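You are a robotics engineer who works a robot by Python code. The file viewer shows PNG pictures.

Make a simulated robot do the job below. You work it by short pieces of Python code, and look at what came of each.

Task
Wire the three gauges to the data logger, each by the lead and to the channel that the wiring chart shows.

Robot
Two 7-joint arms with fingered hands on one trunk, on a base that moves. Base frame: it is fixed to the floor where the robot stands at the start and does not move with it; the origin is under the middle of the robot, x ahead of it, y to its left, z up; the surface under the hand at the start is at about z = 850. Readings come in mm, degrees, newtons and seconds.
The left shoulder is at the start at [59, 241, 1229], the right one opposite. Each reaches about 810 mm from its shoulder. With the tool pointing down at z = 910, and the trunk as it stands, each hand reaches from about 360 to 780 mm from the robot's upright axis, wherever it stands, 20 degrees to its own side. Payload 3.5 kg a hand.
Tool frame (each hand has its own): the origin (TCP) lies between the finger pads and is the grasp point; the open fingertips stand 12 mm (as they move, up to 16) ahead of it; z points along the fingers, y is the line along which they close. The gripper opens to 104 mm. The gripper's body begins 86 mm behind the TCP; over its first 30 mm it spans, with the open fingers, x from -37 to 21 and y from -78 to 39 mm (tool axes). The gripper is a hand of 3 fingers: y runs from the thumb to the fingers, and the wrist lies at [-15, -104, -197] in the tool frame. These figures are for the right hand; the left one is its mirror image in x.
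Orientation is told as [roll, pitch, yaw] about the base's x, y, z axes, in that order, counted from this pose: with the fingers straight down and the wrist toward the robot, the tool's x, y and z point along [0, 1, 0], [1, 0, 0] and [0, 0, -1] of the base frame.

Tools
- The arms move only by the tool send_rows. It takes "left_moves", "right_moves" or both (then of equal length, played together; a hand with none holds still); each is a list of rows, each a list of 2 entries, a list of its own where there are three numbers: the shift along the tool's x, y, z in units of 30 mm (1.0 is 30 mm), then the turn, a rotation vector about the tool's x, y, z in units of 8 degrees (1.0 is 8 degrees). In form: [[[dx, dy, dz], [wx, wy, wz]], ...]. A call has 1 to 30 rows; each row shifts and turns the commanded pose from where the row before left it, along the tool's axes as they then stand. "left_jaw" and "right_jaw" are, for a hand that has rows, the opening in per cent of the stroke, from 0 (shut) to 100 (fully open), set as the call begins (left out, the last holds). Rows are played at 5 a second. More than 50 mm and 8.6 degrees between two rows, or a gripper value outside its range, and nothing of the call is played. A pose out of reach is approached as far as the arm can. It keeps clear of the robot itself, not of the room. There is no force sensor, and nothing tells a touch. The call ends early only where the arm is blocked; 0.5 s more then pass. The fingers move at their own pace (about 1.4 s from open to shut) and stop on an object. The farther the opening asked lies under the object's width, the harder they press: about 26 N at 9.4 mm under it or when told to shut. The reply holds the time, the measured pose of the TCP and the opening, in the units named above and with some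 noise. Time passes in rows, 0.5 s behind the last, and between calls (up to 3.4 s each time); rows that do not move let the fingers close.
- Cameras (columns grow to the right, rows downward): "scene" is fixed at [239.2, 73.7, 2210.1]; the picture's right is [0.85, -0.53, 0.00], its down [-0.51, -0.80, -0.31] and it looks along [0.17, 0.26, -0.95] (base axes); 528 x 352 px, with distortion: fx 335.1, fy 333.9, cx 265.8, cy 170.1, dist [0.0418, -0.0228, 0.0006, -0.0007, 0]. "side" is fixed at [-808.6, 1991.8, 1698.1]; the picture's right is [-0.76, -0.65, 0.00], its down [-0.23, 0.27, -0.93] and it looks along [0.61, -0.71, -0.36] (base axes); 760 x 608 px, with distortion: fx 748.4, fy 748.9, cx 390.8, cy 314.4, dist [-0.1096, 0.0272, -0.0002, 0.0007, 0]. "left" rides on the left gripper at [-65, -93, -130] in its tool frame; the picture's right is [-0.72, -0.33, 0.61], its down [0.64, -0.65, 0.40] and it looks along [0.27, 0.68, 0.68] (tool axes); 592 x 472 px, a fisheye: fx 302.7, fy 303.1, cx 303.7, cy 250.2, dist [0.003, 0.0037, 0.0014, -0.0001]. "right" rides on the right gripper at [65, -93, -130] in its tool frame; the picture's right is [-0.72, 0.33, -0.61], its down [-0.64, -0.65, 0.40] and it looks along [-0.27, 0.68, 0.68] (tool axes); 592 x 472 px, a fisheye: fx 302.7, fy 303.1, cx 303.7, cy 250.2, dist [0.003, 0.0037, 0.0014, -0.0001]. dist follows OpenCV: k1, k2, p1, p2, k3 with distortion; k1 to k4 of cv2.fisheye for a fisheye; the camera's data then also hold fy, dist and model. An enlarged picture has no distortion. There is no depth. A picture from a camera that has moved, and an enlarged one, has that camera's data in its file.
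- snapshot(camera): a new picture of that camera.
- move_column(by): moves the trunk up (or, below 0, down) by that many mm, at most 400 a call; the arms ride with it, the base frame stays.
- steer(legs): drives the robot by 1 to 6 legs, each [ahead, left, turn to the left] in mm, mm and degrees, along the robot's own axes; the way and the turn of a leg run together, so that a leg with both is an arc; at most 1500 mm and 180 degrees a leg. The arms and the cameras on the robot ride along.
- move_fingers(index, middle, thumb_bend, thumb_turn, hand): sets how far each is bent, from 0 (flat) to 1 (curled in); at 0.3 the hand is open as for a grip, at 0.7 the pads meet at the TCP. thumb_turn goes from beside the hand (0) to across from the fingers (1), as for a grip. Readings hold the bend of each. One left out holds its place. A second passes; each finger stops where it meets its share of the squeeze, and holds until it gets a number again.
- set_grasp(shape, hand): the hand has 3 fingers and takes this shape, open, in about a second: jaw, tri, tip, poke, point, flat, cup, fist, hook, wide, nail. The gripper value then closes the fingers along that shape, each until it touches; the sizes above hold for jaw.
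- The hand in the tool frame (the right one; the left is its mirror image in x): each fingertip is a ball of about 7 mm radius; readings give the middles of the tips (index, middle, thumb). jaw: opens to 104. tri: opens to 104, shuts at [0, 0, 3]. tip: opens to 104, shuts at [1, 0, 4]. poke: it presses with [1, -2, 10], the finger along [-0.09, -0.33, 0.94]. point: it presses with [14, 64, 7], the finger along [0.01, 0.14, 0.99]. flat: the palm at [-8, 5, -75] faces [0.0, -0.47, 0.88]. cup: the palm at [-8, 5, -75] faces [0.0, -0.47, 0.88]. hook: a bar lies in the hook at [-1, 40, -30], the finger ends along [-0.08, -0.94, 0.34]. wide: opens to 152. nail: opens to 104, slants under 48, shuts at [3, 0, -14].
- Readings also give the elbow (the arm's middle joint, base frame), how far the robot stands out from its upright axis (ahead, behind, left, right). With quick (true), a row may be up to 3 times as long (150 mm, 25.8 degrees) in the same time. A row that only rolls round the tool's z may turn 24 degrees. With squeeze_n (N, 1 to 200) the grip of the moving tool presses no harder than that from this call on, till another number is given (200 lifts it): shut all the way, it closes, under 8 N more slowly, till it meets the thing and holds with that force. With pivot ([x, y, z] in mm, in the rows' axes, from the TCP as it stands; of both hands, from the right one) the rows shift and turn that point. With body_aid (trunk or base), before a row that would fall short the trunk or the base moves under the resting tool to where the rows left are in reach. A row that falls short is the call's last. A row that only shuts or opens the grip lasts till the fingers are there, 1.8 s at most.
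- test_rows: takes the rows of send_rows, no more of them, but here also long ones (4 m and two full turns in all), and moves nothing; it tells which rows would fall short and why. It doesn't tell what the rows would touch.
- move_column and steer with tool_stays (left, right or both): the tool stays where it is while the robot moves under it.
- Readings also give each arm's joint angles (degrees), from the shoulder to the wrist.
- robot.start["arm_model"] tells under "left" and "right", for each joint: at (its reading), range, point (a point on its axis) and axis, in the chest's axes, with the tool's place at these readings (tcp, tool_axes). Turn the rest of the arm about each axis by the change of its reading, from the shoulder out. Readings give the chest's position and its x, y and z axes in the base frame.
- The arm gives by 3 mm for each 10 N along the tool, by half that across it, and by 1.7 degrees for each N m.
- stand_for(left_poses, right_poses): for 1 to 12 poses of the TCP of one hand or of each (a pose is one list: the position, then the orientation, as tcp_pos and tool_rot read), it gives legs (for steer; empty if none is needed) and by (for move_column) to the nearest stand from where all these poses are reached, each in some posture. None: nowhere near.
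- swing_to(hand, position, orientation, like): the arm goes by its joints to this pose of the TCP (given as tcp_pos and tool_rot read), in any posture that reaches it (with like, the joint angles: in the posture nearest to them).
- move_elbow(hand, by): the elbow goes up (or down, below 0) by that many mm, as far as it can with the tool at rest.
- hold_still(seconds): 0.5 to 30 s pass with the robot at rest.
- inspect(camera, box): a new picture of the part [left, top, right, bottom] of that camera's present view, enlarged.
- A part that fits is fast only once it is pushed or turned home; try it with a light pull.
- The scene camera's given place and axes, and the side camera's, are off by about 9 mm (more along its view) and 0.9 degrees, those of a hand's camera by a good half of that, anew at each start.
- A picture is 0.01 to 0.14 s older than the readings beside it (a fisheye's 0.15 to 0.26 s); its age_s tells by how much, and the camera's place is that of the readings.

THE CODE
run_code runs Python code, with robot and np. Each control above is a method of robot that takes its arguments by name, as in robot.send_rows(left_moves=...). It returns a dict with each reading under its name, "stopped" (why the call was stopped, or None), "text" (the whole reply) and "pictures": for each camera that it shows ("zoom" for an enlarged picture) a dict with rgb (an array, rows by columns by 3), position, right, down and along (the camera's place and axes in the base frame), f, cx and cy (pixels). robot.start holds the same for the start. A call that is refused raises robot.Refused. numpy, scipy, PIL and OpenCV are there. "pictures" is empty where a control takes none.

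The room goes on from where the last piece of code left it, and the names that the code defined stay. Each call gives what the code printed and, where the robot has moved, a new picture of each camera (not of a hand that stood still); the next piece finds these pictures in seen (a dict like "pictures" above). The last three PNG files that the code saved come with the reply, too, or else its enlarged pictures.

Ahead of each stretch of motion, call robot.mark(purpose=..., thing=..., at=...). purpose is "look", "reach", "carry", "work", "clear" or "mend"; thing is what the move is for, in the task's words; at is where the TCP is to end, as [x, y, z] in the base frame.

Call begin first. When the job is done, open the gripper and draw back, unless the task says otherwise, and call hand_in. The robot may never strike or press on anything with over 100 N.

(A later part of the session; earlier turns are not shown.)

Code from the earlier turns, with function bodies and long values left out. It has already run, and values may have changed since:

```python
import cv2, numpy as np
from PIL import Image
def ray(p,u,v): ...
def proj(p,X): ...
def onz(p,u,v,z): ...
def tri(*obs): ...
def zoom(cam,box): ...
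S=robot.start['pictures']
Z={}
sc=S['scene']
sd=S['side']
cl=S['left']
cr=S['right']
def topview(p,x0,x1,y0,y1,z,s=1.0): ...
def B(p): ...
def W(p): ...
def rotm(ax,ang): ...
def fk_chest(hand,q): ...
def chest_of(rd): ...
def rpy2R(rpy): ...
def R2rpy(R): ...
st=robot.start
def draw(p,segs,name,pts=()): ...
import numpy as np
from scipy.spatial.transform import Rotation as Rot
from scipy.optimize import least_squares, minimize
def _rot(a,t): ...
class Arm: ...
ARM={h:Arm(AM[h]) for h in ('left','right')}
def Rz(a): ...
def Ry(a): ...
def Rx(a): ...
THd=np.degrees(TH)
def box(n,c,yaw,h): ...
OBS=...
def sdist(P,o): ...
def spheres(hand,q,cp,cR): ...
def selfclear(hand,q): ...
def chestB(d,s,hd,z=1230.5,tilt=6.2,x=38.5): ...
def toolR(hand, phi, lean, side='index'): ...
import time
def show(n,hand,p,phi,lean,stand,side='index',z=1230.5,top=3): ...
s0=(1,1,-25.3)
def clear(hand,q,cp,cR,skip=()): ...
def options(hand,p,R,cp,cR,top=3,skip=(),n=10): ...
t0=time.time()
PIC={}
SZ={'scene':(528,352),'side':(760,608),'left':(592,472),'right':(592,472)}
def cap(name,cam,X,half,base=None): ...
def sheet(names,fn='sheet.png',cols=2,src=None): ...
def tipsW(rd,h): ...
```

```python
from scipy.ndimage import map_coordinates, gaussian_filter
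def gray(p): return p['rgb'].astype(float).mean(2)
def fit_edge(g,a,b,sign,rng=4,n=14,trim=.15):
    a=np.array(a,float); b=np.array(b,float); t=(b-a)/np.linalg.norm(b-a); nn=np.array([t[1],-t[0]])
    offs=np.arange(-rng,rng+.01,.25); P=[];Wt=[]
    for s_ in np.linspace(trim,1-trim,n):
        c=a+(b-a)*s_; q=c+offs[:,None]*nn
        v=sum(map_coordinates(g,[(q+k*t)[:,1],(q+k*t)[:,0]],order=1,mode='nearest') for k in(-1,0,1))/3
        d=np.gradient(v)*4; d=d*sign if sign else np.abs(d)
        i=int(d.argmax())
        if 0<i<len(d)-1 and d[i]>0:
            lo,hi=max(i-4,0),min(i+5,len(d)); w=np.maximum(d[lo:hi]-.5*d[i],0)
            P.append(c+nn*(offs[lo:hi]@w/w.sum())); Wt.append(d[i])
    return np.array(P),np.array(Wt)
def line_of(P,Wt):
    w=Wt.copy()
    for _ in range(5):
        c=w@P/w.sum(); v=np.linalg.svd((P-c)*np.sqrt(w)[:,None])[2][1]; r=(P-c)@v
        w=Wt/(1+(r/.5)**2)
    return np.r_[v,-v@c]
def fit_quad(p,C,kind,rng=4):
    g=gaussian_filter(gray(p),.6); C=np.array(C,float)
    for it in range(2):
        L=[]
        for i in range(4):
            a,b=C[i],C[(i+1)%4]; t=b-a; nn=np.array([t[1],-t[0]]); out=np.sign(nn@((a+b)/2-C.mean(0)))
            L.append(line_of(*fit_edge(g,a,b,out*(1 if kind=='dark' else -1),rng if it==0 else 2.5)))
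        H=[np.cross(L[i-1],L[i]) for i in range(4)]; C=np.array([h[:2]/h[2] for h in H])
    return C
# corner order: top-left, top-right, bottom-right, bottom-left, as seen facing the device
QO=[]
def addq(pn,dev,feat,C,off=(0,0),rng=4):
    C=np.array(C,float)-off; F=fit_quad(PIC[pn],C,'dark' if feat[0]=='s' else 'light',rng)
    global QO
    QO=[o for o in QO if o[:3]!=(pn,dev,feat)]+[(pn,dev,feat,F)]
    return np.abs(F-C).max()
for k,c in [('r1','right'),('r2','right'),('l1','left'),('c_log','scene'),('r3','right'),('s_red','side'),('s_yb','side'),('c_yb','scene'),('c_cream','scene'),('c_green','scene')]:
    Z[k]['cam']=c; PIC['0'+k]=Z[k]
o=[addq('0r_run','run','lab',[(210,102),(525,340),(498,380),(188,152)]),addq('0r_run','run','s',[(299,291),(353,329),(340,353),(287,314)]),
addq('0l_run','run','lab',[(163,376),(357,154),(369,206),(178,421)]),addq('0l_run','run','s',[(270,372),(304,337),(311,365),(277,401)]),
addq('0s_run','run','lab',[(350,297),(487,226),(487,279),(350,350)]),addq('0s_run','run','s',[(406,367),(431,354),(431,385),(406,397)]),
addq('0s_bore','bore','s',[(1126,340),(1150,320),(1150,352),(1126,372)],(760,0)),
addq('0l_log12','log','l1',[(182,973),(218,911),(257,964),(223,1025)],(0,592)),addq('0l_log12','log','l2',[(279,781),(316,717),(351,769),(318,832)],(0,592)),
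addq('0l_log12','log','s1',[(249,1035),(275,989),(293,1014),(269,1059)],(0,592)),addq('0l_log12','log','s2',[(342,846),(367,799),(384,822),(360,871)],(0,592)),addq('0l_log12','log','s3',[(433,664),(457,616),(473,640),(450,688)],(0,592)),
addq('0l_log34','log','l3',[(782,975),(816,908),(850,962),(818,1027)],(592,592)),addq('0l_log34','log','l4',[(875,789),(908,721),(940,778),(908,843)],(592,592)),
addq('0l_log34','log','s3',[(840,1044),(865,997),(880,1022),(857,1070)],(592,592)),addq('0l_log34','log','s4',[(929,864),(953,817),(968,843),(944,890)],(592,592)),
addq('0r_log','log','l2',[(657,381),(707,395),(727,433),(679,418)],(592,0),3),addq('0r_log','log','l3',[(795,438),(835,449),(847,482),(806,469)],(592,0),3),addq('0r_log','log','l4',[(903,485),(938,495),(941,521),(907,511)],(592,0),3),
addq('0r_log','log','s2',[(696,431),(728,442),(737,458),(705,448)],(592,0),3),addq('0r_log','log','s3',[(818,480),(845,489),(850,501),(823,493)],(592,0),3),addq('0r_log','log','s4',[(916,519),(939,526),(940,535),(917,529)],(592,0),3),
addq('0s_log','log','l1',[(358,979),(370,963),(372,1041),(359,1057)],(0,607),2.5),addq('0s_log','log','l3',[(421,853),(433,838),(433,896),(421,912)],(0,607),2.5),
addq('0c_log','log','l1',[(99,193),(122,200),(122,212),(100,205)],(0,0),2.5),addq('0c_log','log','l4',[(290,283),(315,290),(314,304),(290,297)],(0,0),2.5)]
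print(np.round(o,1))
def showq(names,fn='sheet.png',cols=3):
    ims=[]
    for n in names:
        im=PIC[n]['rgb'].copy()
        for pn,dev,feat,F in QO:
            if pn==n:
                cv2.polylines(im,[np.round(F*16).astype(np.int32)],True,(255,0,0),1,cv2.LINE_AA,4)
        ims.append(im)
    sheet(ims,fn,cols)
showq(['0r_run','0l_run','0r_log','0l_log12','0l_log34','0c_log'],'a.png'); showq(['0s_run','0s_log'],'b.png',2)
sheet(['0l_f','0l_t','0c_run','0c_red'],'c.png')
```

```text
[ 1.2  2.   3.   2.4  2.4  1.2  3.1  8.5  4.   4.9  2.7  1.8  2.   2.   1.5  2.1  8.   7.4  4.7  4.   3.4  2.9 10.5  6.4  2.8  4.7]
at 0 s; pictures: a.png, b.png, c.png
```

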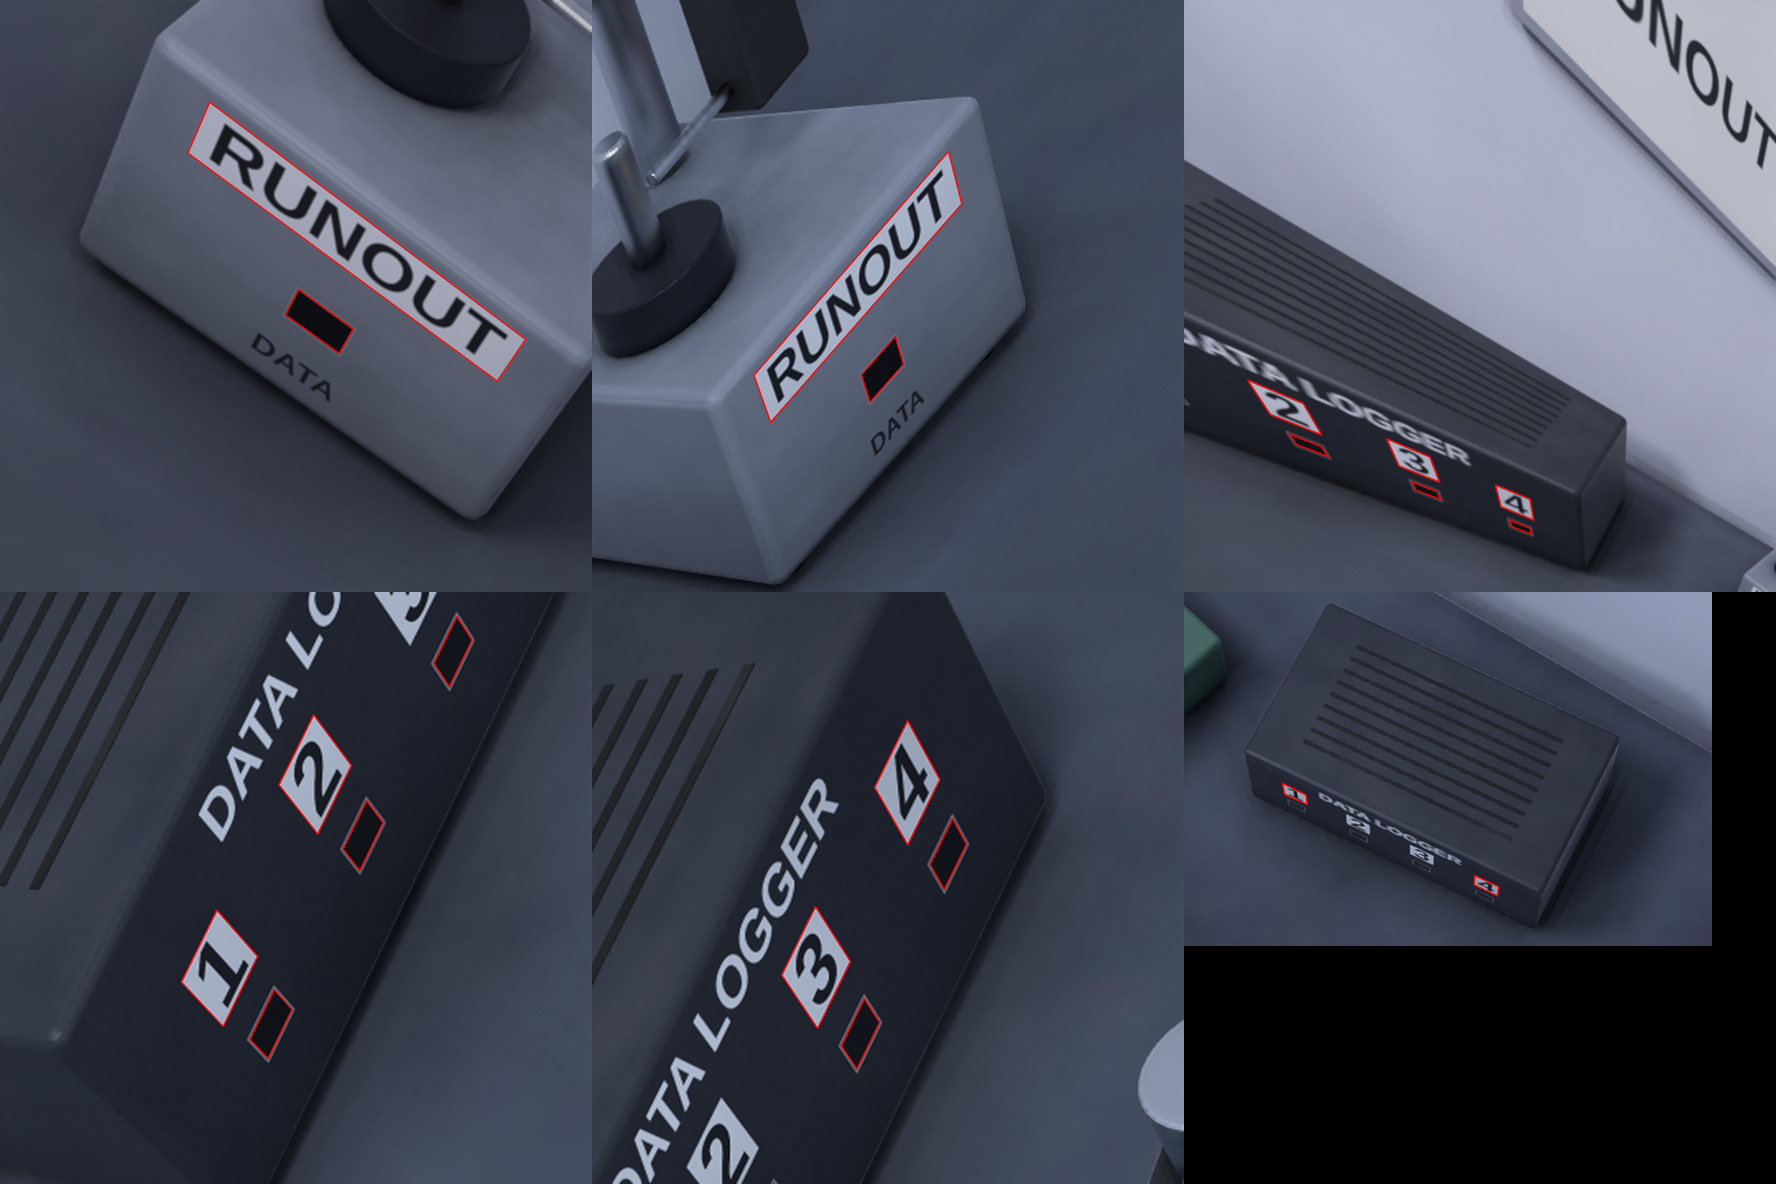

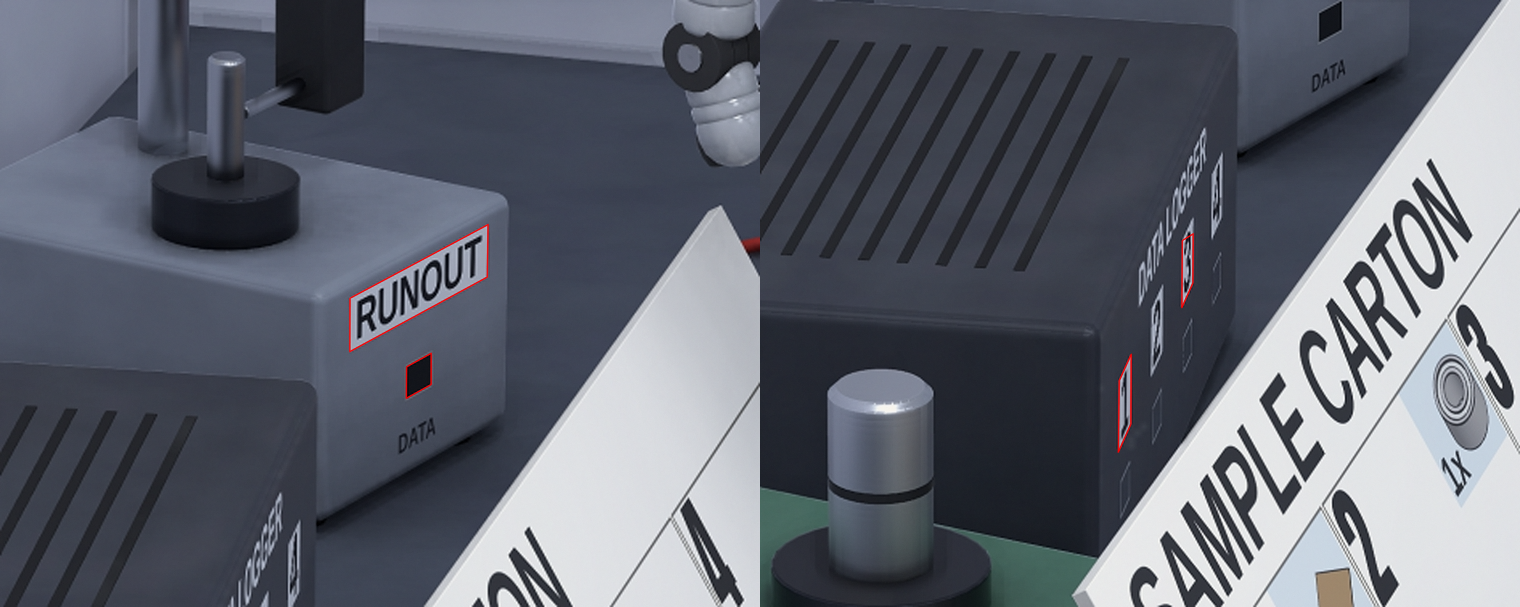

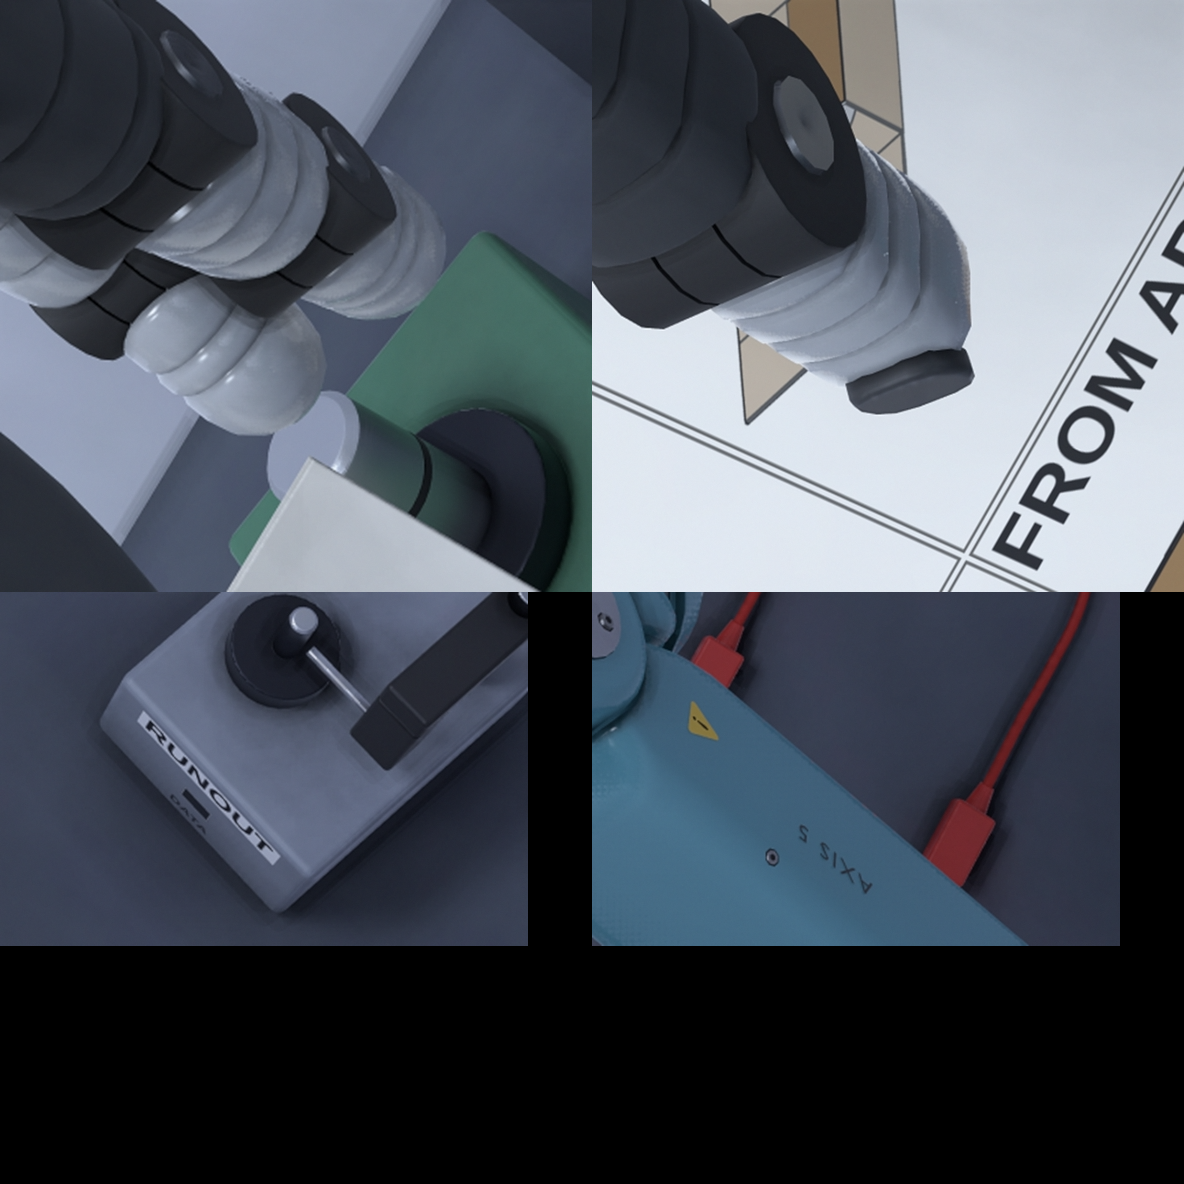

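```python
QO=[o for o in QO if o[0]!='0s_log']
addq('0c_run','run','lab',[(144,711),(280,856),(271,865),(137,722)],(0,592),2.5)
PO=[]; PP={}
def addp(pn,name,u,v,sig=1.5): PO.append((pn,name,u,v,sig))
for h,k in(('left','l'),('right','r')):
    T=tipsW(st,h)
    for i in range(3): PP['tip0%s%d'%(k,i)]=(T[i],np.full(3,0.9))
addp('0l_f','tip0l0',382,256,4); addp('0l_f','tip0l1',262,371,4); addp('0r_f','tip0r0',254,197,4); addp('0r_f','tip0r1',376,317,4)
addp('0s_run','tip0l0',729,136,3)
for k,c in [('s2','side'),('s3','side'),('l2','left'),('l3','left'),('c_sign','scene'),('s_sign','side')]: Z[k]['cam']=c; PIC['0'+k]=Z[k]
addp('0s3','tip0l2',343,159,3); addp('0s3','tip0l0',97,110,3)
for n,obs in dict(creampin=[('0c_cream',217,142),('0l3',249,142)],creampost=[('0c_cream',264,57),('0l3',75,183),('0s3',227,188)],
  boretop=[('0c_green',270,131),('0s_log',121,995-607)],runpost=[('0r2',544,124),('0s2',265,45)],runpin=[('0r2',326,188),('0s_run',226,58),('0c_run',303,620-592),('0l_run',18,143)],
  signTL=[('0c_sign',116,32),('0s_bore',1097-760,156)],signTR=[('0l_f',312,459),('0s_run',716,208)],
  cartA=[('0s_red',368,389),('0l_red',906-592,531),('0l3',382,61)][:2]).items():
    for pn,u,v in obs: addp(pn,n,u,v)
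for k in S: S[k]['cam']=k; PIC['0'+k]=S[k]
addp('0right','cartA',185,404,0.7); PP['cartA']=(np.array([360,15,851.5]),np.array([50,50,3.]))
DEV0={'log':[473,451,881,31.4],'run':[620,202,880,8],'bore':[301,659,880,13],'width':[170,383,880,35]}
DIM0={'pitch':50,'sw':13.,'sh':8.5,'lw':18,'lh':18,'lz':17,'runw':72,'borew':48,'widthw':58,'gh':15,'gz':20}
def quad3(dev,feat,D,M):
    x,y,z,a=D[dev]; a=np.radians(a); rt=np.array([np.sin(a),-np.cos(a),0]); up=np.array([0,0,1.]); c=np.array([x,y,z])
    if dev=='log': c=c+rt*M['pitch']*(int(feat[1])-2.5)
    if feat[0]=='s': w,h=M['sw'],M['sh']
    elif dev=='log': w,h=M['lw'],M['lh']; c=c+up*M['lz']
    else: w,h=M[dev+'w'],M['gh']; c=c+up*M['gz']
    return np.array([c+rt*w/2*i+up*h/2*j for i,j in((-1,1),(1,1),(1,-1),(-1,-1))])
CAL={c:np.zeros(6) for c in SZ}; SHOT={}; DEV={k:np.array(v,float) for k,v in DEV0.items()}; DIM=dict(DIM0); PT={}
def shot_id(p): return (p['cam'],)+tuple(np.round(p['position'],1)) if p['cam'] in('left','right') else None
def corr(p,cal=None,shot=None):
    cal=CAL if cal is None else cal; shot=SHOT if shot is None else shot
    A=np.stack([p['right'],p['down'],p['along']],1); u,_,v=np.linalg.svd(A); A=u@v
    c=cal[p['cam']]+shot.get(shot_id(p),0)
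    A2=A@Rot.from_rotvec(np.radians(c[3:])).as_matrix(); q=dict(p)
    q['position']=p['position']+A@c[:3]; q['right'],q['down'],q['along']=A2.T; return q
SHOTSIG=np.array([.4,.4,.4,.06,.06,.06])
def BA(verbose=True):
    global PT
    shots=sorted({shot_id(PIC[o[0]]) for o in QO+PO}-{None}); pts=sorted({o[1] for o in PO}); devs=sorted(DEV); dims=sorted(DIM); cams=sorted(CAL)
    for n in pts:
        if n not in PT: PT[n]=PP[n][0].copy() if n in PP else tri(*[(corr(PIC[o[0]]),o[2],o[3]) for o in PO if o[1]==n])[0]
    x0=np.concatenate([CAL[c] for c in cams]+[SHOT.get(s,np.zeros(6)) for s in shots]+[DEV[d] for d in devs]+[[DIM[d] for d in dims]]+[PT[n] for n in pts])
    names=sorted({o[0] for o in QO+PO})
    def unpack(x):
        i=0; out=[]
        for keys,n in((cams,6),(shots,6),(devs,4),(dims,1),(pts,3)):
            out.append({k:(x[i+j*n:i+j*n+n] if n>1 else x[i+j]) for j,k in enumerate(keys)}); i+=n*len(keys)
        return out
    def res(x,det=False):
        cal,sh,D,M,P=unpack(x); C={n:corr(PIC[n],cal,sh) for n in names}; r=[]; info=[]
        for pn,dev,feat,F in QO:
            e=(proj(C[pn],quad3(dev,feat,D,M))-F); r.append((e/1.2).ravel()); info.append((pn,dev,feat,e.mean(0),np.abs(e).max()))
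        for pn,n,u,v,sg in PO:
            e=proj(C[pn],P[n])-(u,v); r.append(e/sg); info.append((pn,n,'',e,np.abs(e).max()))
        if det: return info
        for c in cams: r.append(cal[c]/(np.array([5,5,8,.55,.55,.55]) if c in('scene','side') else np.array([3,3,4,.33,.33,.33])))
        for s in shots: r.append(sh[s]/SHOTSIG)
        for d in devs: r.append((D[d]-DEV0[d])/np.array([30,30,30,10]))
        r.append([(M[d]-DIM0[d])/5 for d in dims])
        gz=[D[d][2] for d in devs if d[:3]!='log']; r.append(np.diff(gz)/.3)
        for n in pts:
            if n in PP: r.append((P[n]-PP[n][0])/PP[n][1])
        return np.concatenate(r)
    s=least_squares(res,x0,loss='soft_l1',f_scale=2.,max_nfev=30)
    cal,sh,D,M,P=unpack(s.x); CAL.update(cal); SHOT.update(sh); DEV.update(D); DIM.update(M); PT.update(P)
    sd_=unpack(np.sqrt(np.diag(np.linalg.inv(s.jac.T@s.jac))))
    if verbose:
        with np.printoptions(precision=2):
            for c in cams: print(c,CAL[c],'+-',sd_[0][c])
            for d in devs: print(d,DEV[d],'+-',sd_[2][d])
            print({k:round(float(v),2) for k,v in DIM.items()})
            print('shot max',np.abs(np.array(list(sh.values()))).max(0))
            for i in res(s.x,True):
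                if i[4]>2.5: print('  res',i[0],i[1],i[2],i[3],round(i[4],1))
BA()
for n in PT: print(n,PT[n],B(PT[n]))
```

```text
left [ 0.05  0.42 -3.74  0.48 -0.32  0.14] +- [0.96 1.06 1.71 0.17 0.13 0.11]
right [-0.19  3.33  0.22 -0.08 -0.5  -0.29] +- [1.   1.08 1.95 0.22 0.17 0.14]
scene [ 1.04  3.24 -0.1  -0.02  0.19  0.34] +- [4.43 4.04 2.68 0.17 0.2  0.12]
side [ 3.61 -1.37 -6.02  0.3  -0.23  0.16] +- [3.77 3.22 6.1  0.1  0.11 0.2 ]
bore [309.73 656.27 885.73  12.91] +- [1.94 1.84 1.91 1.58]
log [468.56 448.77 885.86  30.61] +- [1.7  0.72 1.83 0.14]
run [613.76 202.23 885.73   8.12] +- [2.06 0.85 1.89 0.2 ]
width [170.   383.   885.72  35.  ] +- [30.   30.    1.91 10.  ]
{'pitch': 49.89, 'sw': 12.78, 'sh': 8.75, 'lw': 18.12, 'lh': 19.17, 'lz': 24.05, 'runw': 71.95, 'borew': 48.0, 'widthw': 58.0, 'gh': 15.03, 'gz': 25.06}
shot max [0.   0.06 0.04 0.01 0.01 0.01]
  res 0l_f tip0l0  [-4.8  -1.82] 4.8
  res 0s_run tip0l0  [20.1  -0.44] 20.1
  res 0s3 tip0l2  [-4.05  4.01] 4.0
  res 0s3 tip0l0  [7.45 2.7 ] 7.5
boretop [372.1 670.9 978.3] [623.1 447.5 978.3]
cartA [355.3  16.1 853.1] [ 328.1 -137.3  853.1]
creampin [ 212.3  410.  1067.5] [ 367.1  279.9 1067.5]
creampost [ 258.5  442.8 1052.2] [ 422.9  289.8 1052.2]
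runpin [660.2 227.  971.3] [693.9 -76.9 971.3]
runpost [ 716.3  187.  1023.3] [ 727.5 -137.1 1023.3]
signTL [  53.1  974.3 1118.6] [ 464.3  858.2 1118.6]
signTR [ 225.7  593.3 1117.6] [ 457.6  440.  1117.6]
tip0l0 [ 232.4  573.3 1126.3] [ 455.1  419.  1126.3]
tip0l1 [ 229.2  589.  1128.3] [ 458.9  434.6 1128.3]
tip0l2 [ 110.8  576.8 1131.2] [ 346.7  474.1 1131.2]
tip0r0 [ 463.9   55.2 1087.5] [ 443.  -148.4 1087.5]
tip0r1 [ 465.    37.5 1086.2] [ 436.4 -164.8 1086.2]
at 0 s; pictures: none, as the robot has not moved
```

```python
PO=[(o[0],'tip0l1')+o[2:] if o[0] in('0s_run','0s3') and o[1]=='tip0l0' else o for o in PO]
BA()
# plug frame: origin in the middle of the body's front face, x toward the tip, z up
PD=dict(L=28.,Wd=17.,H=13.,rho=1.5,tl=14.,tw=12.,th=8.,cl=2.5,cw=1.2)
def colf(p,col):
    I=p['rgb'].astype(float); r,g,b=I[...,0],I[...,1],I[...,2]
    f={'red':r-(g+b)/2,'yellow':(r+g)/2-b,'blue':b-(r+g)/2}[col]
    if col=='yellow': f=f+15
    return gaussian_filter(f,.7)
def hidden_by_box(X,cam,lo,hi):
    d=cam-X; d=np.where(np.abs(d)<1e-9,1e-9,d); t1=(lo-X)/d; t2=(hi-X)/d
    tn=np.minimum(t1,t2).max(-1); tf=np.maximum(t1,t2).min(-1); return (tn<tf)&(tf>1e-4)
def plug_edges(pd,cam,keys=None):
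    # returns {key:(a,b,outward or None)} in the plug frame; cam is the camera's place in that frame
    E={}; rho=pd['rho']; c=np.array([-pd['L']/2,0,0]); h=np.array([pd['L']/2,pd['Wd']/2,pd['H']/2])-rho
    for ax in range(3):
        i,j=[k for k in range(3) if k!=ax]
        for si in(-1,1):
            for sj in(-1,1):
                key=('b',ax,si,sj)
                if keys is not None and key not in keys: continue
                m=c.copy(); m[i]+=si*h[i]; m[j]+=sj*h[j]; e=np.eye(3)[ax]; n=np.cross(e,cam-m); n/=np.linalg.norm(n)
                if n[i]*si+n[j]*sj<0: n=-n
                if keys is None and (n[i]*si<-.02 or n[j]*sj<-.02): continue
                E[key]=(m+n*rho-e*h[ax],m+n*rho+e*h[ax],n)
    a,b=pd['tw']/2,pd['th']/2; x1=pd['tl']-pd['cl']; x2=pd['tl']; a2,b2=a-pd['cw'],b-pd['cw']
    for si in(-1,1):
        for sj in(-1,1):
            key=('t',0,si,sj)
            if (keys is None and (cam[1]*si>a or cam[2]*sj>b)) or (keys is not None and key in keys): E[key]=(np.array([0,si*a,sj*b]),np.array([x1,si*a,sj*b]),None)
        for key,vis,A_,B_ in[(('c',1,si),cam[2]*si>b,[x1,-a,si*b],[x1,a,si*b]),(('c',2,si),cam[1]*si>a,[x1,si*a,-b],[x1,si*a,b]),
                           (('e',1,si),(cam[2]*si-b2)*pd['cl']+(cam[0]-x2)*pd['cw']>0 or cam[0]>x2,[x2,-a2,si*b2],[x2,a2,si*b2]),(('e',2,si),(cam[1]*si-a2)*pd['cl']+(cam[0]-x2)*pd['cw']>0 or cam[0]>x2,[x2,si*a2,-b2],[x2,si*a2,b2]),
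                           (('j',1,si),cam[2]*si>b and cam[0]>0,[0,-a,si*b],[0,a,si*b]),(('j',2,si),cam[1]*si>a and cam[0]>0,[0,si*a,-b],[0,si*a,b])]:
            if (keys is None and vis) or (keys is not None and key in keys): E[key]=(np.array(A_,float),np.array(B_,float),np.array([1.,0,0]) if key[0]=='j' else None)
    return E
def plug_obs(p,col,t,R,pd,rng_mm,mask=None,tongue=True):
    cam=R.T@(p['position']-t); E=plug_edges(pd,cam); cf=colf(p,col); g=gaussian_filter(gray(p),.7); O=[]
    ppm=p['f']/((t-p['position'])@p['along']); rng=max(rng_mm*ppm,2); thr=.35*np.percentile(cf,99.9)
    for key,(a,b,n) in E.items():
        if not tongue and key[0] in 'tce': continue
        ua,ub=proj(p,R@a+t),proj(p,R@b+t); Lp=np.linalg.norm(ub-ua)
        if Lp<6: continue
        tt=(ub-ua)/Lp; nn=np.array([tt[1],-tt[0]])
        if n is not None and nn@(proj(p,R@(a+n)+t)-ua)<0: nn=-nn
        offs=np.arange(-rng,rng+.01,.25)
        for s_ in np.linspace(.1,.9,int(np.clip(np.linalg.norm(b-a)/1.2,4,20))):
            X=a+(b-a)*s_
            if key[0]=='b':
                if hidden_by_box(X,cam,np.array([0,-pd['tw']/2-.5,-pd['th']/2-.5]),np.array([pd['tl'],pd['tw']/2+.5,pd['th']/2+.5])): continue
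            elif hidden_by_box(X+[.05,0,0],cam,np.array([-pd['L'],-pd['Wd']/2,-pd['H']/2]),np.array([0,pd['Wd']/2,pd['H']/2])): continue
            c=proj(p,R@X+t)
            if not(3<c[0]<g.shape[1]-3 and 3<c[1]<g.shape[0]-3): continue
            if mask is not None and mask(X,cam,c): continue
            q=c+offs[:,None]*nn; src_=cf if n is not None else g
            v=sum(map_coordinates(src_,[(q+k*tt)[:,1],(q+k*tt)[:,0]],order=1,mode='nearest') for k in(-1.5,0,1.5))/3
            if n is not None:
                k=np.where((v[:-1]>thr*.8)&(v[1:]<=thr*.8))[0]
                if len(k)==0: continue
                i=k[np.abs(offs[k]).argmin()]; d=-np.gradient(v); lo,hi=max(i-8,0),min(i+9,len(d)); i=lo+int(d[lo:hi].argmax())
            else:
                d=np.abs(np.gradient(v)); i=int((d*np.exp(-.5*(offs/rng)**2)).argmax())
                if d[i]*4<3 or i in(0,len(d)-1): continue
            lo,hi=max(i-5,0),min(i+6,len(d)); w=np.maximum(d[lo:hi]-.5*d[i],0)+1e-9
            O.append((key,c+nn*(offs[lo:hi]@w/w.sum()),1. if n is not None else .6))
    return O
def plug_res(p,O,t,R,pd):
    if not O: return np.zeros(0)
    E=plug_edges(pd,R.T@(p['position']-t),{o[0] for o in O}); Ls={}
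    for k,(a,b,n) in E.items():
        u=proj(p,np.array([R@a+t,R@b+t])); tt=(u[1]-u[0])/np.linalg.norm(u[1]-u[0]); Ls[k]=(u[0],np.array([tt[1],-tt[0]]))
    return np.array([(o[1]-Ls[o[0]][0])@Ls[o[0]][1]*o[2] for o in O])
def plug_draw(p,t,R,pd,O=(),half=32,size=590):
    c=proj(p,R@np.array([-8,0,0])+t); ppm=p['f']/((t-p['position'])@p['along']); k=size/(2*half*ppm)
    M=np.array([[k,0,size/2-k*c[0]],[0,k,size/2-k*c[1]]]); im=cv2.warpAffine(p['rgb'],M,(size,size),flags=cv2.INTER_CUBIC)
    T=lambda u:tuple(np.round((M[:,:2]@u+M[:,2])*16).astype(int))
    for key,(a,b,n) in plug_edges(pd,R.T@(p['position']-t)).items():
        cv2.line(im,T(proj(p,R@a+t)),T(proj(p,R@b+t)),(0,255,0),1,cv2.LINE_AA,4)
    for o in O: cv2.circle(im,T(o[1]),20,(255,255,255),-1,cv2.LINE_AA,4)
    return im
ZT=851.
PLUG={'R1':np.array([*W([346,-208,0])[:2],180+THd]),'R2':np.array([*W([325,-325,0])[:2],180+THd])}
def plugT(v): return np.array([v[0],v[1],ZT+PD['H']/2]),Rz(v[2])
a=tri((corr(PIC['0r3']),135,335),(corr(PIC['0s_red']),377,290),(corr(PIC['0l_red']),938-592,440)); print(a,B(a[0]))
b=tri((corr(PIC['0r3']),462,337),(corr(PIC['0s_red']),415,194),(corr(PIC['0l_red']),1003-592,324)); print(b,B(b[0]))
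PLUG['R1'][:2]=a[0][:2]; PLUG['R2'][:2]=b[0][:2]
sheet([plug_draw(corr(PIC[n]),*plugT(PLUG[k]),PD) for k in('R1','R2') for n in('0r3','0s_red','0l_red')],'a.png',3)
```

```text
left [-0.3   0.07 -1.21  0.51 -0.35  0.16] +- [0.87 0.95 1.49 0.17 0.13 0.11]
right [-0.5   3.26  2.99  0.01 -0.41 -0.18] +- [1.   1.07 1.7  0.21 0.16 0.13]
scene [ 1.78  4.86 -0.45  0.11  0.28  0.37] +- [4.49 4.19 2.67 0.18 0.2  0.12]
side [-1.06  0.64 -9.09  0.31 -0.19  0.16] +- [3.47 3.04 6.25 0.1  0.11 0.19]
bore [312.72 657.75 883.5   12.86] +- [1.71 1.8  1.69 1.58]
log [472.05 449.32 883.6   30.59] +- [1.38 0.68 1.59 0.14]
run [617.53 202.01 883.5    8.06] +- [1.73 0.83 1.66 0.2 ]
width [170.  383.  883.5  35. ] +- [30.   30.    1.69 10.  ]
{'pitch': 50.03, 'sw': 12.81, 'sh': 8.77, 'lw': 18.18, 'lh': 19.22, 'lz': 24.11, 'runw': 72.16, 'borew': 48.0, 'widthw': 58.0, 'gh': 15.06, 'gz': 25.11}
shot max [0.01 0.05 0.03 0.01 0.01 0.01]
  res 0s3 tip0l1  [-1.23  3.58] 3.6
(array([389.2, -38.9, 866.3]), [1.6, 1.3, 2.0]) [ 335.2 -201.5  866.3]
(array([ 434.8, -138.3,  865.5]), [0.9, 0.9, 1.4]) [ 334.  -310.8  865.5]
at 0 s; pictures: a.png
```

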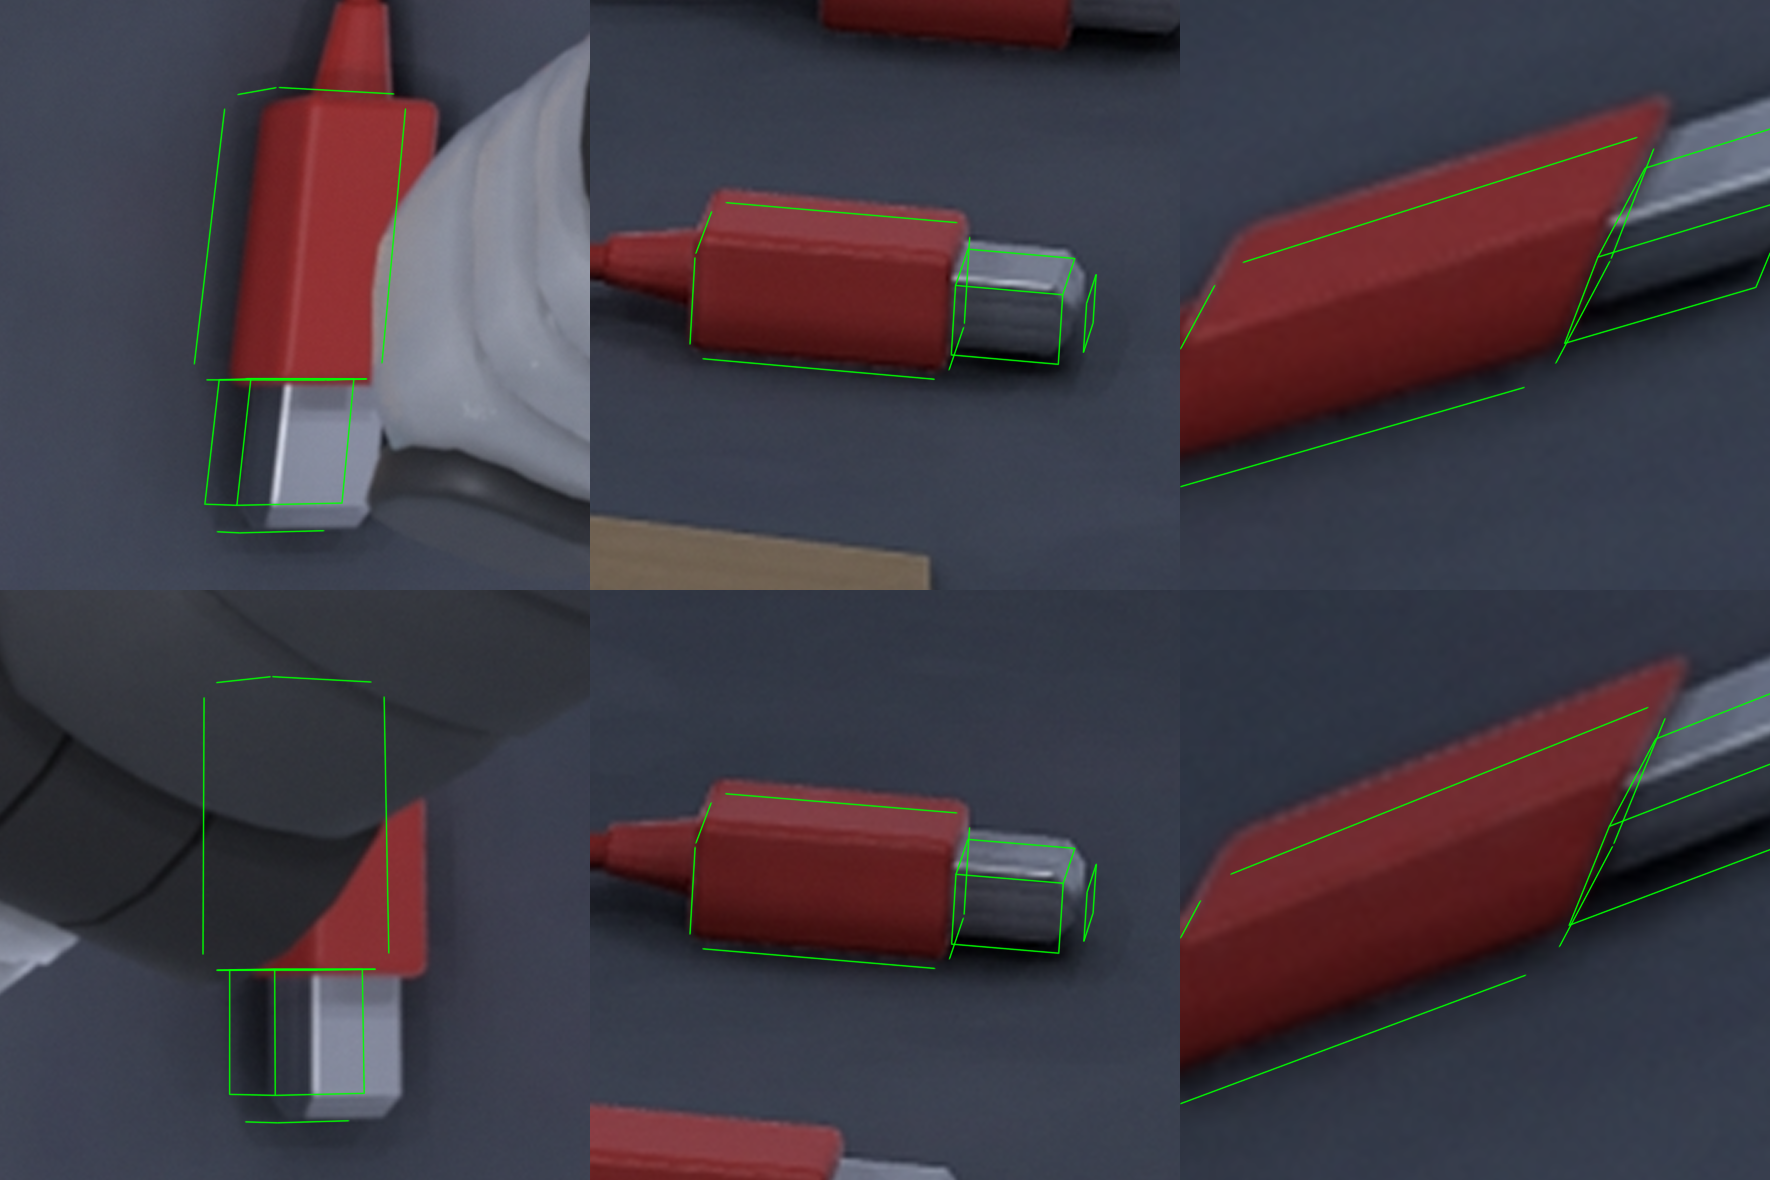

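```python
COL={'R':'red','Y':'yellow','B':'blue'}
for k,(d_,s_,ph) in dict(Y1=(712,858,-71),Y2=(607,827,-71),B1=(745,722,-111),B2=(641,756,-108)).items():
    PLUG[k]=np.array([*W([d_,s_,0])[:2],ph+THd])
def shift2d(p,col,t,R,pd,maxmm=14):
    # best picture shift of the body's outline on the colour mask
    cf=colf(p,col); m=(cf>.3*np.percentile(cf,99.9)).astype(np.float32)*2-1
    cs=np.array([[x,y,z] for x in(-pd['L'],0) for y in(-pd['Wd']/2,pd['Wd']/2) for z in(-pd['H']/2,pd['H']/2)])
    uv=proj(p,cs@R.T+t); ppm=p['f']/((t-p['position'])@p['along']); lo=np.floor(uv.min(0))-3; T=np.zeros((int(np.ptp(uv[:,1]))+8,int(np.ptp(uv[:,0]))+8),np.uint8)
    cv2.fillConvexPoly(T,cv2.convexHull(np.round(uv-lo).astype(np.int32)),1); T=T.astype(np.float32)*1.3-.3
    pad=400; mm=cv2.copyMakeBorder(m,pad,pad,pad,pad,cv2.BORDER_CONSTANT,value=-1); sc_=cv2.matchTemplate(mm,T,cv2.TM_CCORR)
    yy,xx=np.mgrid[:sc_.shape[0],:sc_.shape[1]]; dx=xx-pad-lo[0]; dy=yy-pad-lo[1]; sc_[np.hypot(dx,dy)>maxmm*ppm]=-1e9
    i=np.unravel_index(sc_.argmax(),sc_.shape); return np.array([dx[i],dy[i]])
def shifted(p,s): q=dict(p); q['cx']=p['cx']+s[0]; q['cy']=p['cy']+s[1]; return q
EO={}
def add_plug(pn,k,s=None,rng=(2,1),fityaw=True,**kw):
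    p=corr(PIC[pn]); t,R=plugT(PLUG[k]); col=COL[k[0]]
    x=np.r_[shift2d(p,col,t,R,PD) if s is None else s,0.]
    for r_ in rng:
        O=plug_obs(shifted(p,x),col,t,Rz(x[2])@R,PD,r_,**kw)
        x=least_squares(lambda x:np.r_[plug_res(shifted(p,x),O,t,Rz(x[2])@R,PD),x[2]/(3 if fityaw else .01)],x,loss='cauchy').x
    EO[(pn,k)]=O; return x
ZT=854.
for pn,k,s in [('0r3','R1',None),('0s_red','R1',None),('0l_red','R1',None),('0r3','R2',(10,2)),('0s_red','R2',None),('0l_red','R2',None)]+[(pn,k,None) for pn in('0s_yb','0c_yb') for k in('Y1','Y2','B1','B2')]:
    print(pn,k,add_plug(pn,k,s),len(EO[(pn,k)]))
PD0=dict(PD); FIXPD=False
def BA(verbose=True,thr=2.5):
    global ZT
    shots=sorted({shot_id(PIC[o[0]]) for o in QO+PO+list(EO)}-{None}); pts=sorted({o[1] for o in PO}); devs=sorted(DEV); dims=sorted(DIM); cams=sorted(CAL)
    pls=sorted({k for _,k in EO}); pds=sorted(PD)
    for n in pts:
        if n not in PT: PT[n]=PP[n][0].copy() if n in PP else tri(*[(corr(PIC[o[0]]),o[2],o[3]) for o in PO if o[1]==n])[0]
    blocks=[(cams,6),(shots,6),(devs,4),(dims,1),(pts,3),(pls,3),(pds,1),(['zt'],1)]
    x0=np.concatenate([CAL[c] for c in cams]+[SHOT.get(s,np.zeros(6)) for s in shots]+[DEV[d] for d in devs]+[[DIM[d] for d in dims]]+[PT[n] for n in pts]+[PLUG[k] for k in pls]+[[PD[k] for k in pds],[ZT]])
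    IX=[]; i=0
    for keys,n in blocks:
        IX.append({k:np.arange(i+j*n,i+j*n+n) for j,k in enumerate(keys)}); i+=n*len(keys)
    iC,iS,iD,iM,iP,iL,iPD,iZ=IX; aM=np.concatenate(list(iM.values())); aPD=np.concatenate(list(iPD.values()))
    def cam_(pn,x):
        p=PIC[pn]; s=shot_id(p); return corr(p,{p['cam']:x[iC[p['cam']]]},{s:x[iS[s]]} if s else {})
    def cidx(pn):
        p=PIC[pn]; s=shot_id(p); return np.r_[iC[p['cam']],iS[s]] if s else iC[p['cam']]
    T=[]
    for pn in sorted({o[0] for o in QO}):
        os_=[o for o in QO if o[0]==pn]
        def f(x,pn=pn,os_=os_):
            D={d:x[iD[d]] for d in devs}; M=dict(zip(dims,x[aM]))
            return (proj(cam_(pn,x),np.concatenate([quad3(o[1],o[2],D,M) for o in os_]))-np.concatenate([o[3] for o in os_])).ravel()/1.2
        T.append(((pn,'quads'),f,np.r_[cidx(pn),np.concatenate([iD[d] for d in {o[1] for o in os_}]),aM],True))
    for pn,n,u,v,sg in PO:
        T.append(((pn,n),lambda x,pn=pn,n=n,u=u,v=v,sg=sg:(proj(cam_(pn,x),x[iP[n]])-(u,v))/sg,np.r_[cidx(pn),iP[n]],True))
    for (pn,k),O in EO.items():
        def f(x,pn=pn,k=k,O=O):
            pd=dict(zip(pds,x[aPD])); v=x[iL[k]]
            return plug_res(cam_(pn,x),O,np.array([v[0],v[1],x[iZ['zt']][0]+pd['H']/2]),Rz(v[2]),pd)/1.5
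        T.append(((pn,k),f,np.r_[cidx(pn),iL[k],aPD,iZ['zt']],True))
    mu=x0.copy(); sg=np.full(len(x0),100.)
    for c in cams: mu[iC[c]]=0; sg[iC[c]]=[5,5,8,.55,.55,.55] if c in('scene','side') else [3,3,4,.33,.33,.33]
    for s in shots: mu[iS[s]]=0; sg[iS[s]]=SHOTSIG
    for d in dims: mu[iM[d]]=DIM0[d]; sg[iM[d]]=5
    for d in pds: mu[iPD[d]]=PD0[d]; sg[iPD[d]]=.01 if FIXPD else (.2 if d in('cw','rho','cl') else 1)
    for n in pts:
        if n in PP: mu[iP[n]],sg[iP[n]]=PP[n]
    mu[iZ['zt']]=850; sg[iZ['zt']]=5
    zi=np.array([iD[d][2] for d in devs]); T.append((('z',''),lambda x:np.diff(x[zi])/.3,zi,False))
    x=x0.copy()
    for it in range(12):
        Hh=np.diag(1/sg**2); g=(x-mu)/sg**2
        for nm,f,ix,rob in T:
            r=f(x)
            if len(r)==0: continue
            Jm=np.empty((len(r),len(ix)))
            for j,i in enumerate(ix):
                x[i]+=1e-3; Jm[:,j]=(f(x)-r)/1e-3; x[i]-=1e-3
            sc_=max(1.5,2*np.median(np.abs(r))); w=1/(1+(r/sc_)**2) if rob else np.ones(len(r))
            Hh[np.ix_(ix,ix)]+=Jm.T@(Jm*w[:,None]); g[ix]+=Jm.T@(w*r)
        dx=-np.linalg.solve(Hh,g); x+=dx
        if np.abs(dx).max()<.02: break
    sd_=np.sqrt(np.diag(np.linalg.inv(Hh)))
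    for tgt,ix in((CAL,iC),(SHOT,iS),(DEV,iD),(PT,iP),(PLUG,iL)): tgt.update({k:x[i].copy() for k,i in ix.items()})
    DIM.update(dict(zip(dims,x[aM]))); PD.update(dict(zip(pds,x[aPD]))); ZT=float(x[iZ['zt']][0])
    if verbose:
        with np.printoptions(precision=2):
            for c in cams: print(c,CAL[c],'+-',sd_[iC[c]])
            for d in devs: print(d,DEV[d],'+-',sd_[iD[d]])
            for d in pls: print(d,PLUG[d],'+-',sd_[iL[d]])
            print({k:round(float(v),2) for k,v in {**DIM,**PD}.items()},'ZT',round(ZT,2),sd_[iZ['zt']],'it',it)
            print('shot max',np.abs(np.array([x[i] for i in iS.values()])).max(0))
            print('large res:',[(nm,round(float(np.median(np.abs(f(x)))),1)) for nm,f,ix,rob in T if len(f(x)) and np.median(np.abs(f(x)))>1])
t0=time.time(); BA(); print(time.time()-t0)
sheet([plug_draw(corr(PIC[n]),*plugT(PLUG[k]),PD,EO[(n,k)],size=440) for (n,k) in EO if n!='0l_red'],'a.png',4)
```

```text
0r3 R1 [ 9.2  2.5 -1.1] 95
0s_red R1 [-1.6  5.  -1.2] 127
0l_red R1 [-0.5 -0.2 -0.8] 133
0r3 R2 [7.  1.8 0. ] 94
0s_red R2 [-1.2  4.6 -1.3] 126
0l_red R2 [-0.3 -0.6 -1. ] 132
0s_yb Y1 [-21.9 -16.8  -1.5] 95
0s_yb Y2 [-20.5 -15.1  -1.1] 98
0s_yb B1 [ -9.9 -16.9   2.6] 114
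0s_yb B2 [-11.3 -15.8  -0.2] 118
0c_yb Y1 [13.9 -1.6 -1.7] 94
0c_yb Y2 [13.6 -1.8 -2. ] 88
0c_yb B1 [15.5 -0.9  1.4] 110
0c_yb B2 [12.1 -4.7 -1.5] 103
left [-0.24  0.02 -1.99  0.5  -0.36  0.19] +- [0.77 0.8  1.22 0.11 0.09 0.08]
right [-0.29  3.19  3.49 -0.01 -0.49 -0.2 ] +- [0.83 0.83 1.22 0.14 0.1  0.1 ]
scene [6.63 5.09 0.88 0.1  0.07 0.45] +- [3.31 2.59 2.32 0.11 0.14 0.09]
side [ -2.65   2.37 -11.58   0.35  -0.13   0.01] +- [3.01 1.68 4.19 0.05 0.09 0.06]
bore [311.17 658.66 883.68  12.89] +- [1.12 1.14 1.15 1.59]
log [471.78 449.09 883.68  30.53] +- [1.07 0.6  1.11 0.11]
run [616.77 201.89 883.82   8.01] +- [1.41 0.7  1.13 0.19]
width [170.   383.   883.82  35.  ] +- [100.   100.     1.17 100.  ]
B1 [374.54 965.45 -83.3 ] +- [1.21 1.34 0.42]
B2 [265.09 952.26 -83.41] +- [1.15 1.27 0.4 ]
R1 [390.27 -42.   204.6 ] +- [1.24 0.99 0.35]
R2 [ 436.25 -142.12  204.5 ] +- [1.39 1.2  0.49]
Y1 [ 286.83 1077.92  -46.82] +- [1.3  1.49 0.34]
Y2 [ 204.91 1004.5   -47.73] +- [1.2  1.34 0.31]
{'pitch': 50.04, 'sw': 12.82, 'sh': 8.78, 'lw': 18.18, 'lh': 19.23, 'lz': 24.11, 'runw': 72.05, 'borew': 48.0, 'widthw': 58.0, 'gh': 15.05, 'gz': 25.11, 'L': 27.77, 'Wd': 15.87, 'H': 13.7, 'rho': 1.37, 'tl': 13.39, 'tw': 11.97, 'th': 7.72, 'cl': 2.16, 'cw': 1.25} ZT 851.83 [1.09] it 5
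shot max [0.01 0.06 0.03 0.02 0.02 0.01]
large res: []
6.977459669113159
at 0 s; pictures: a.png
```

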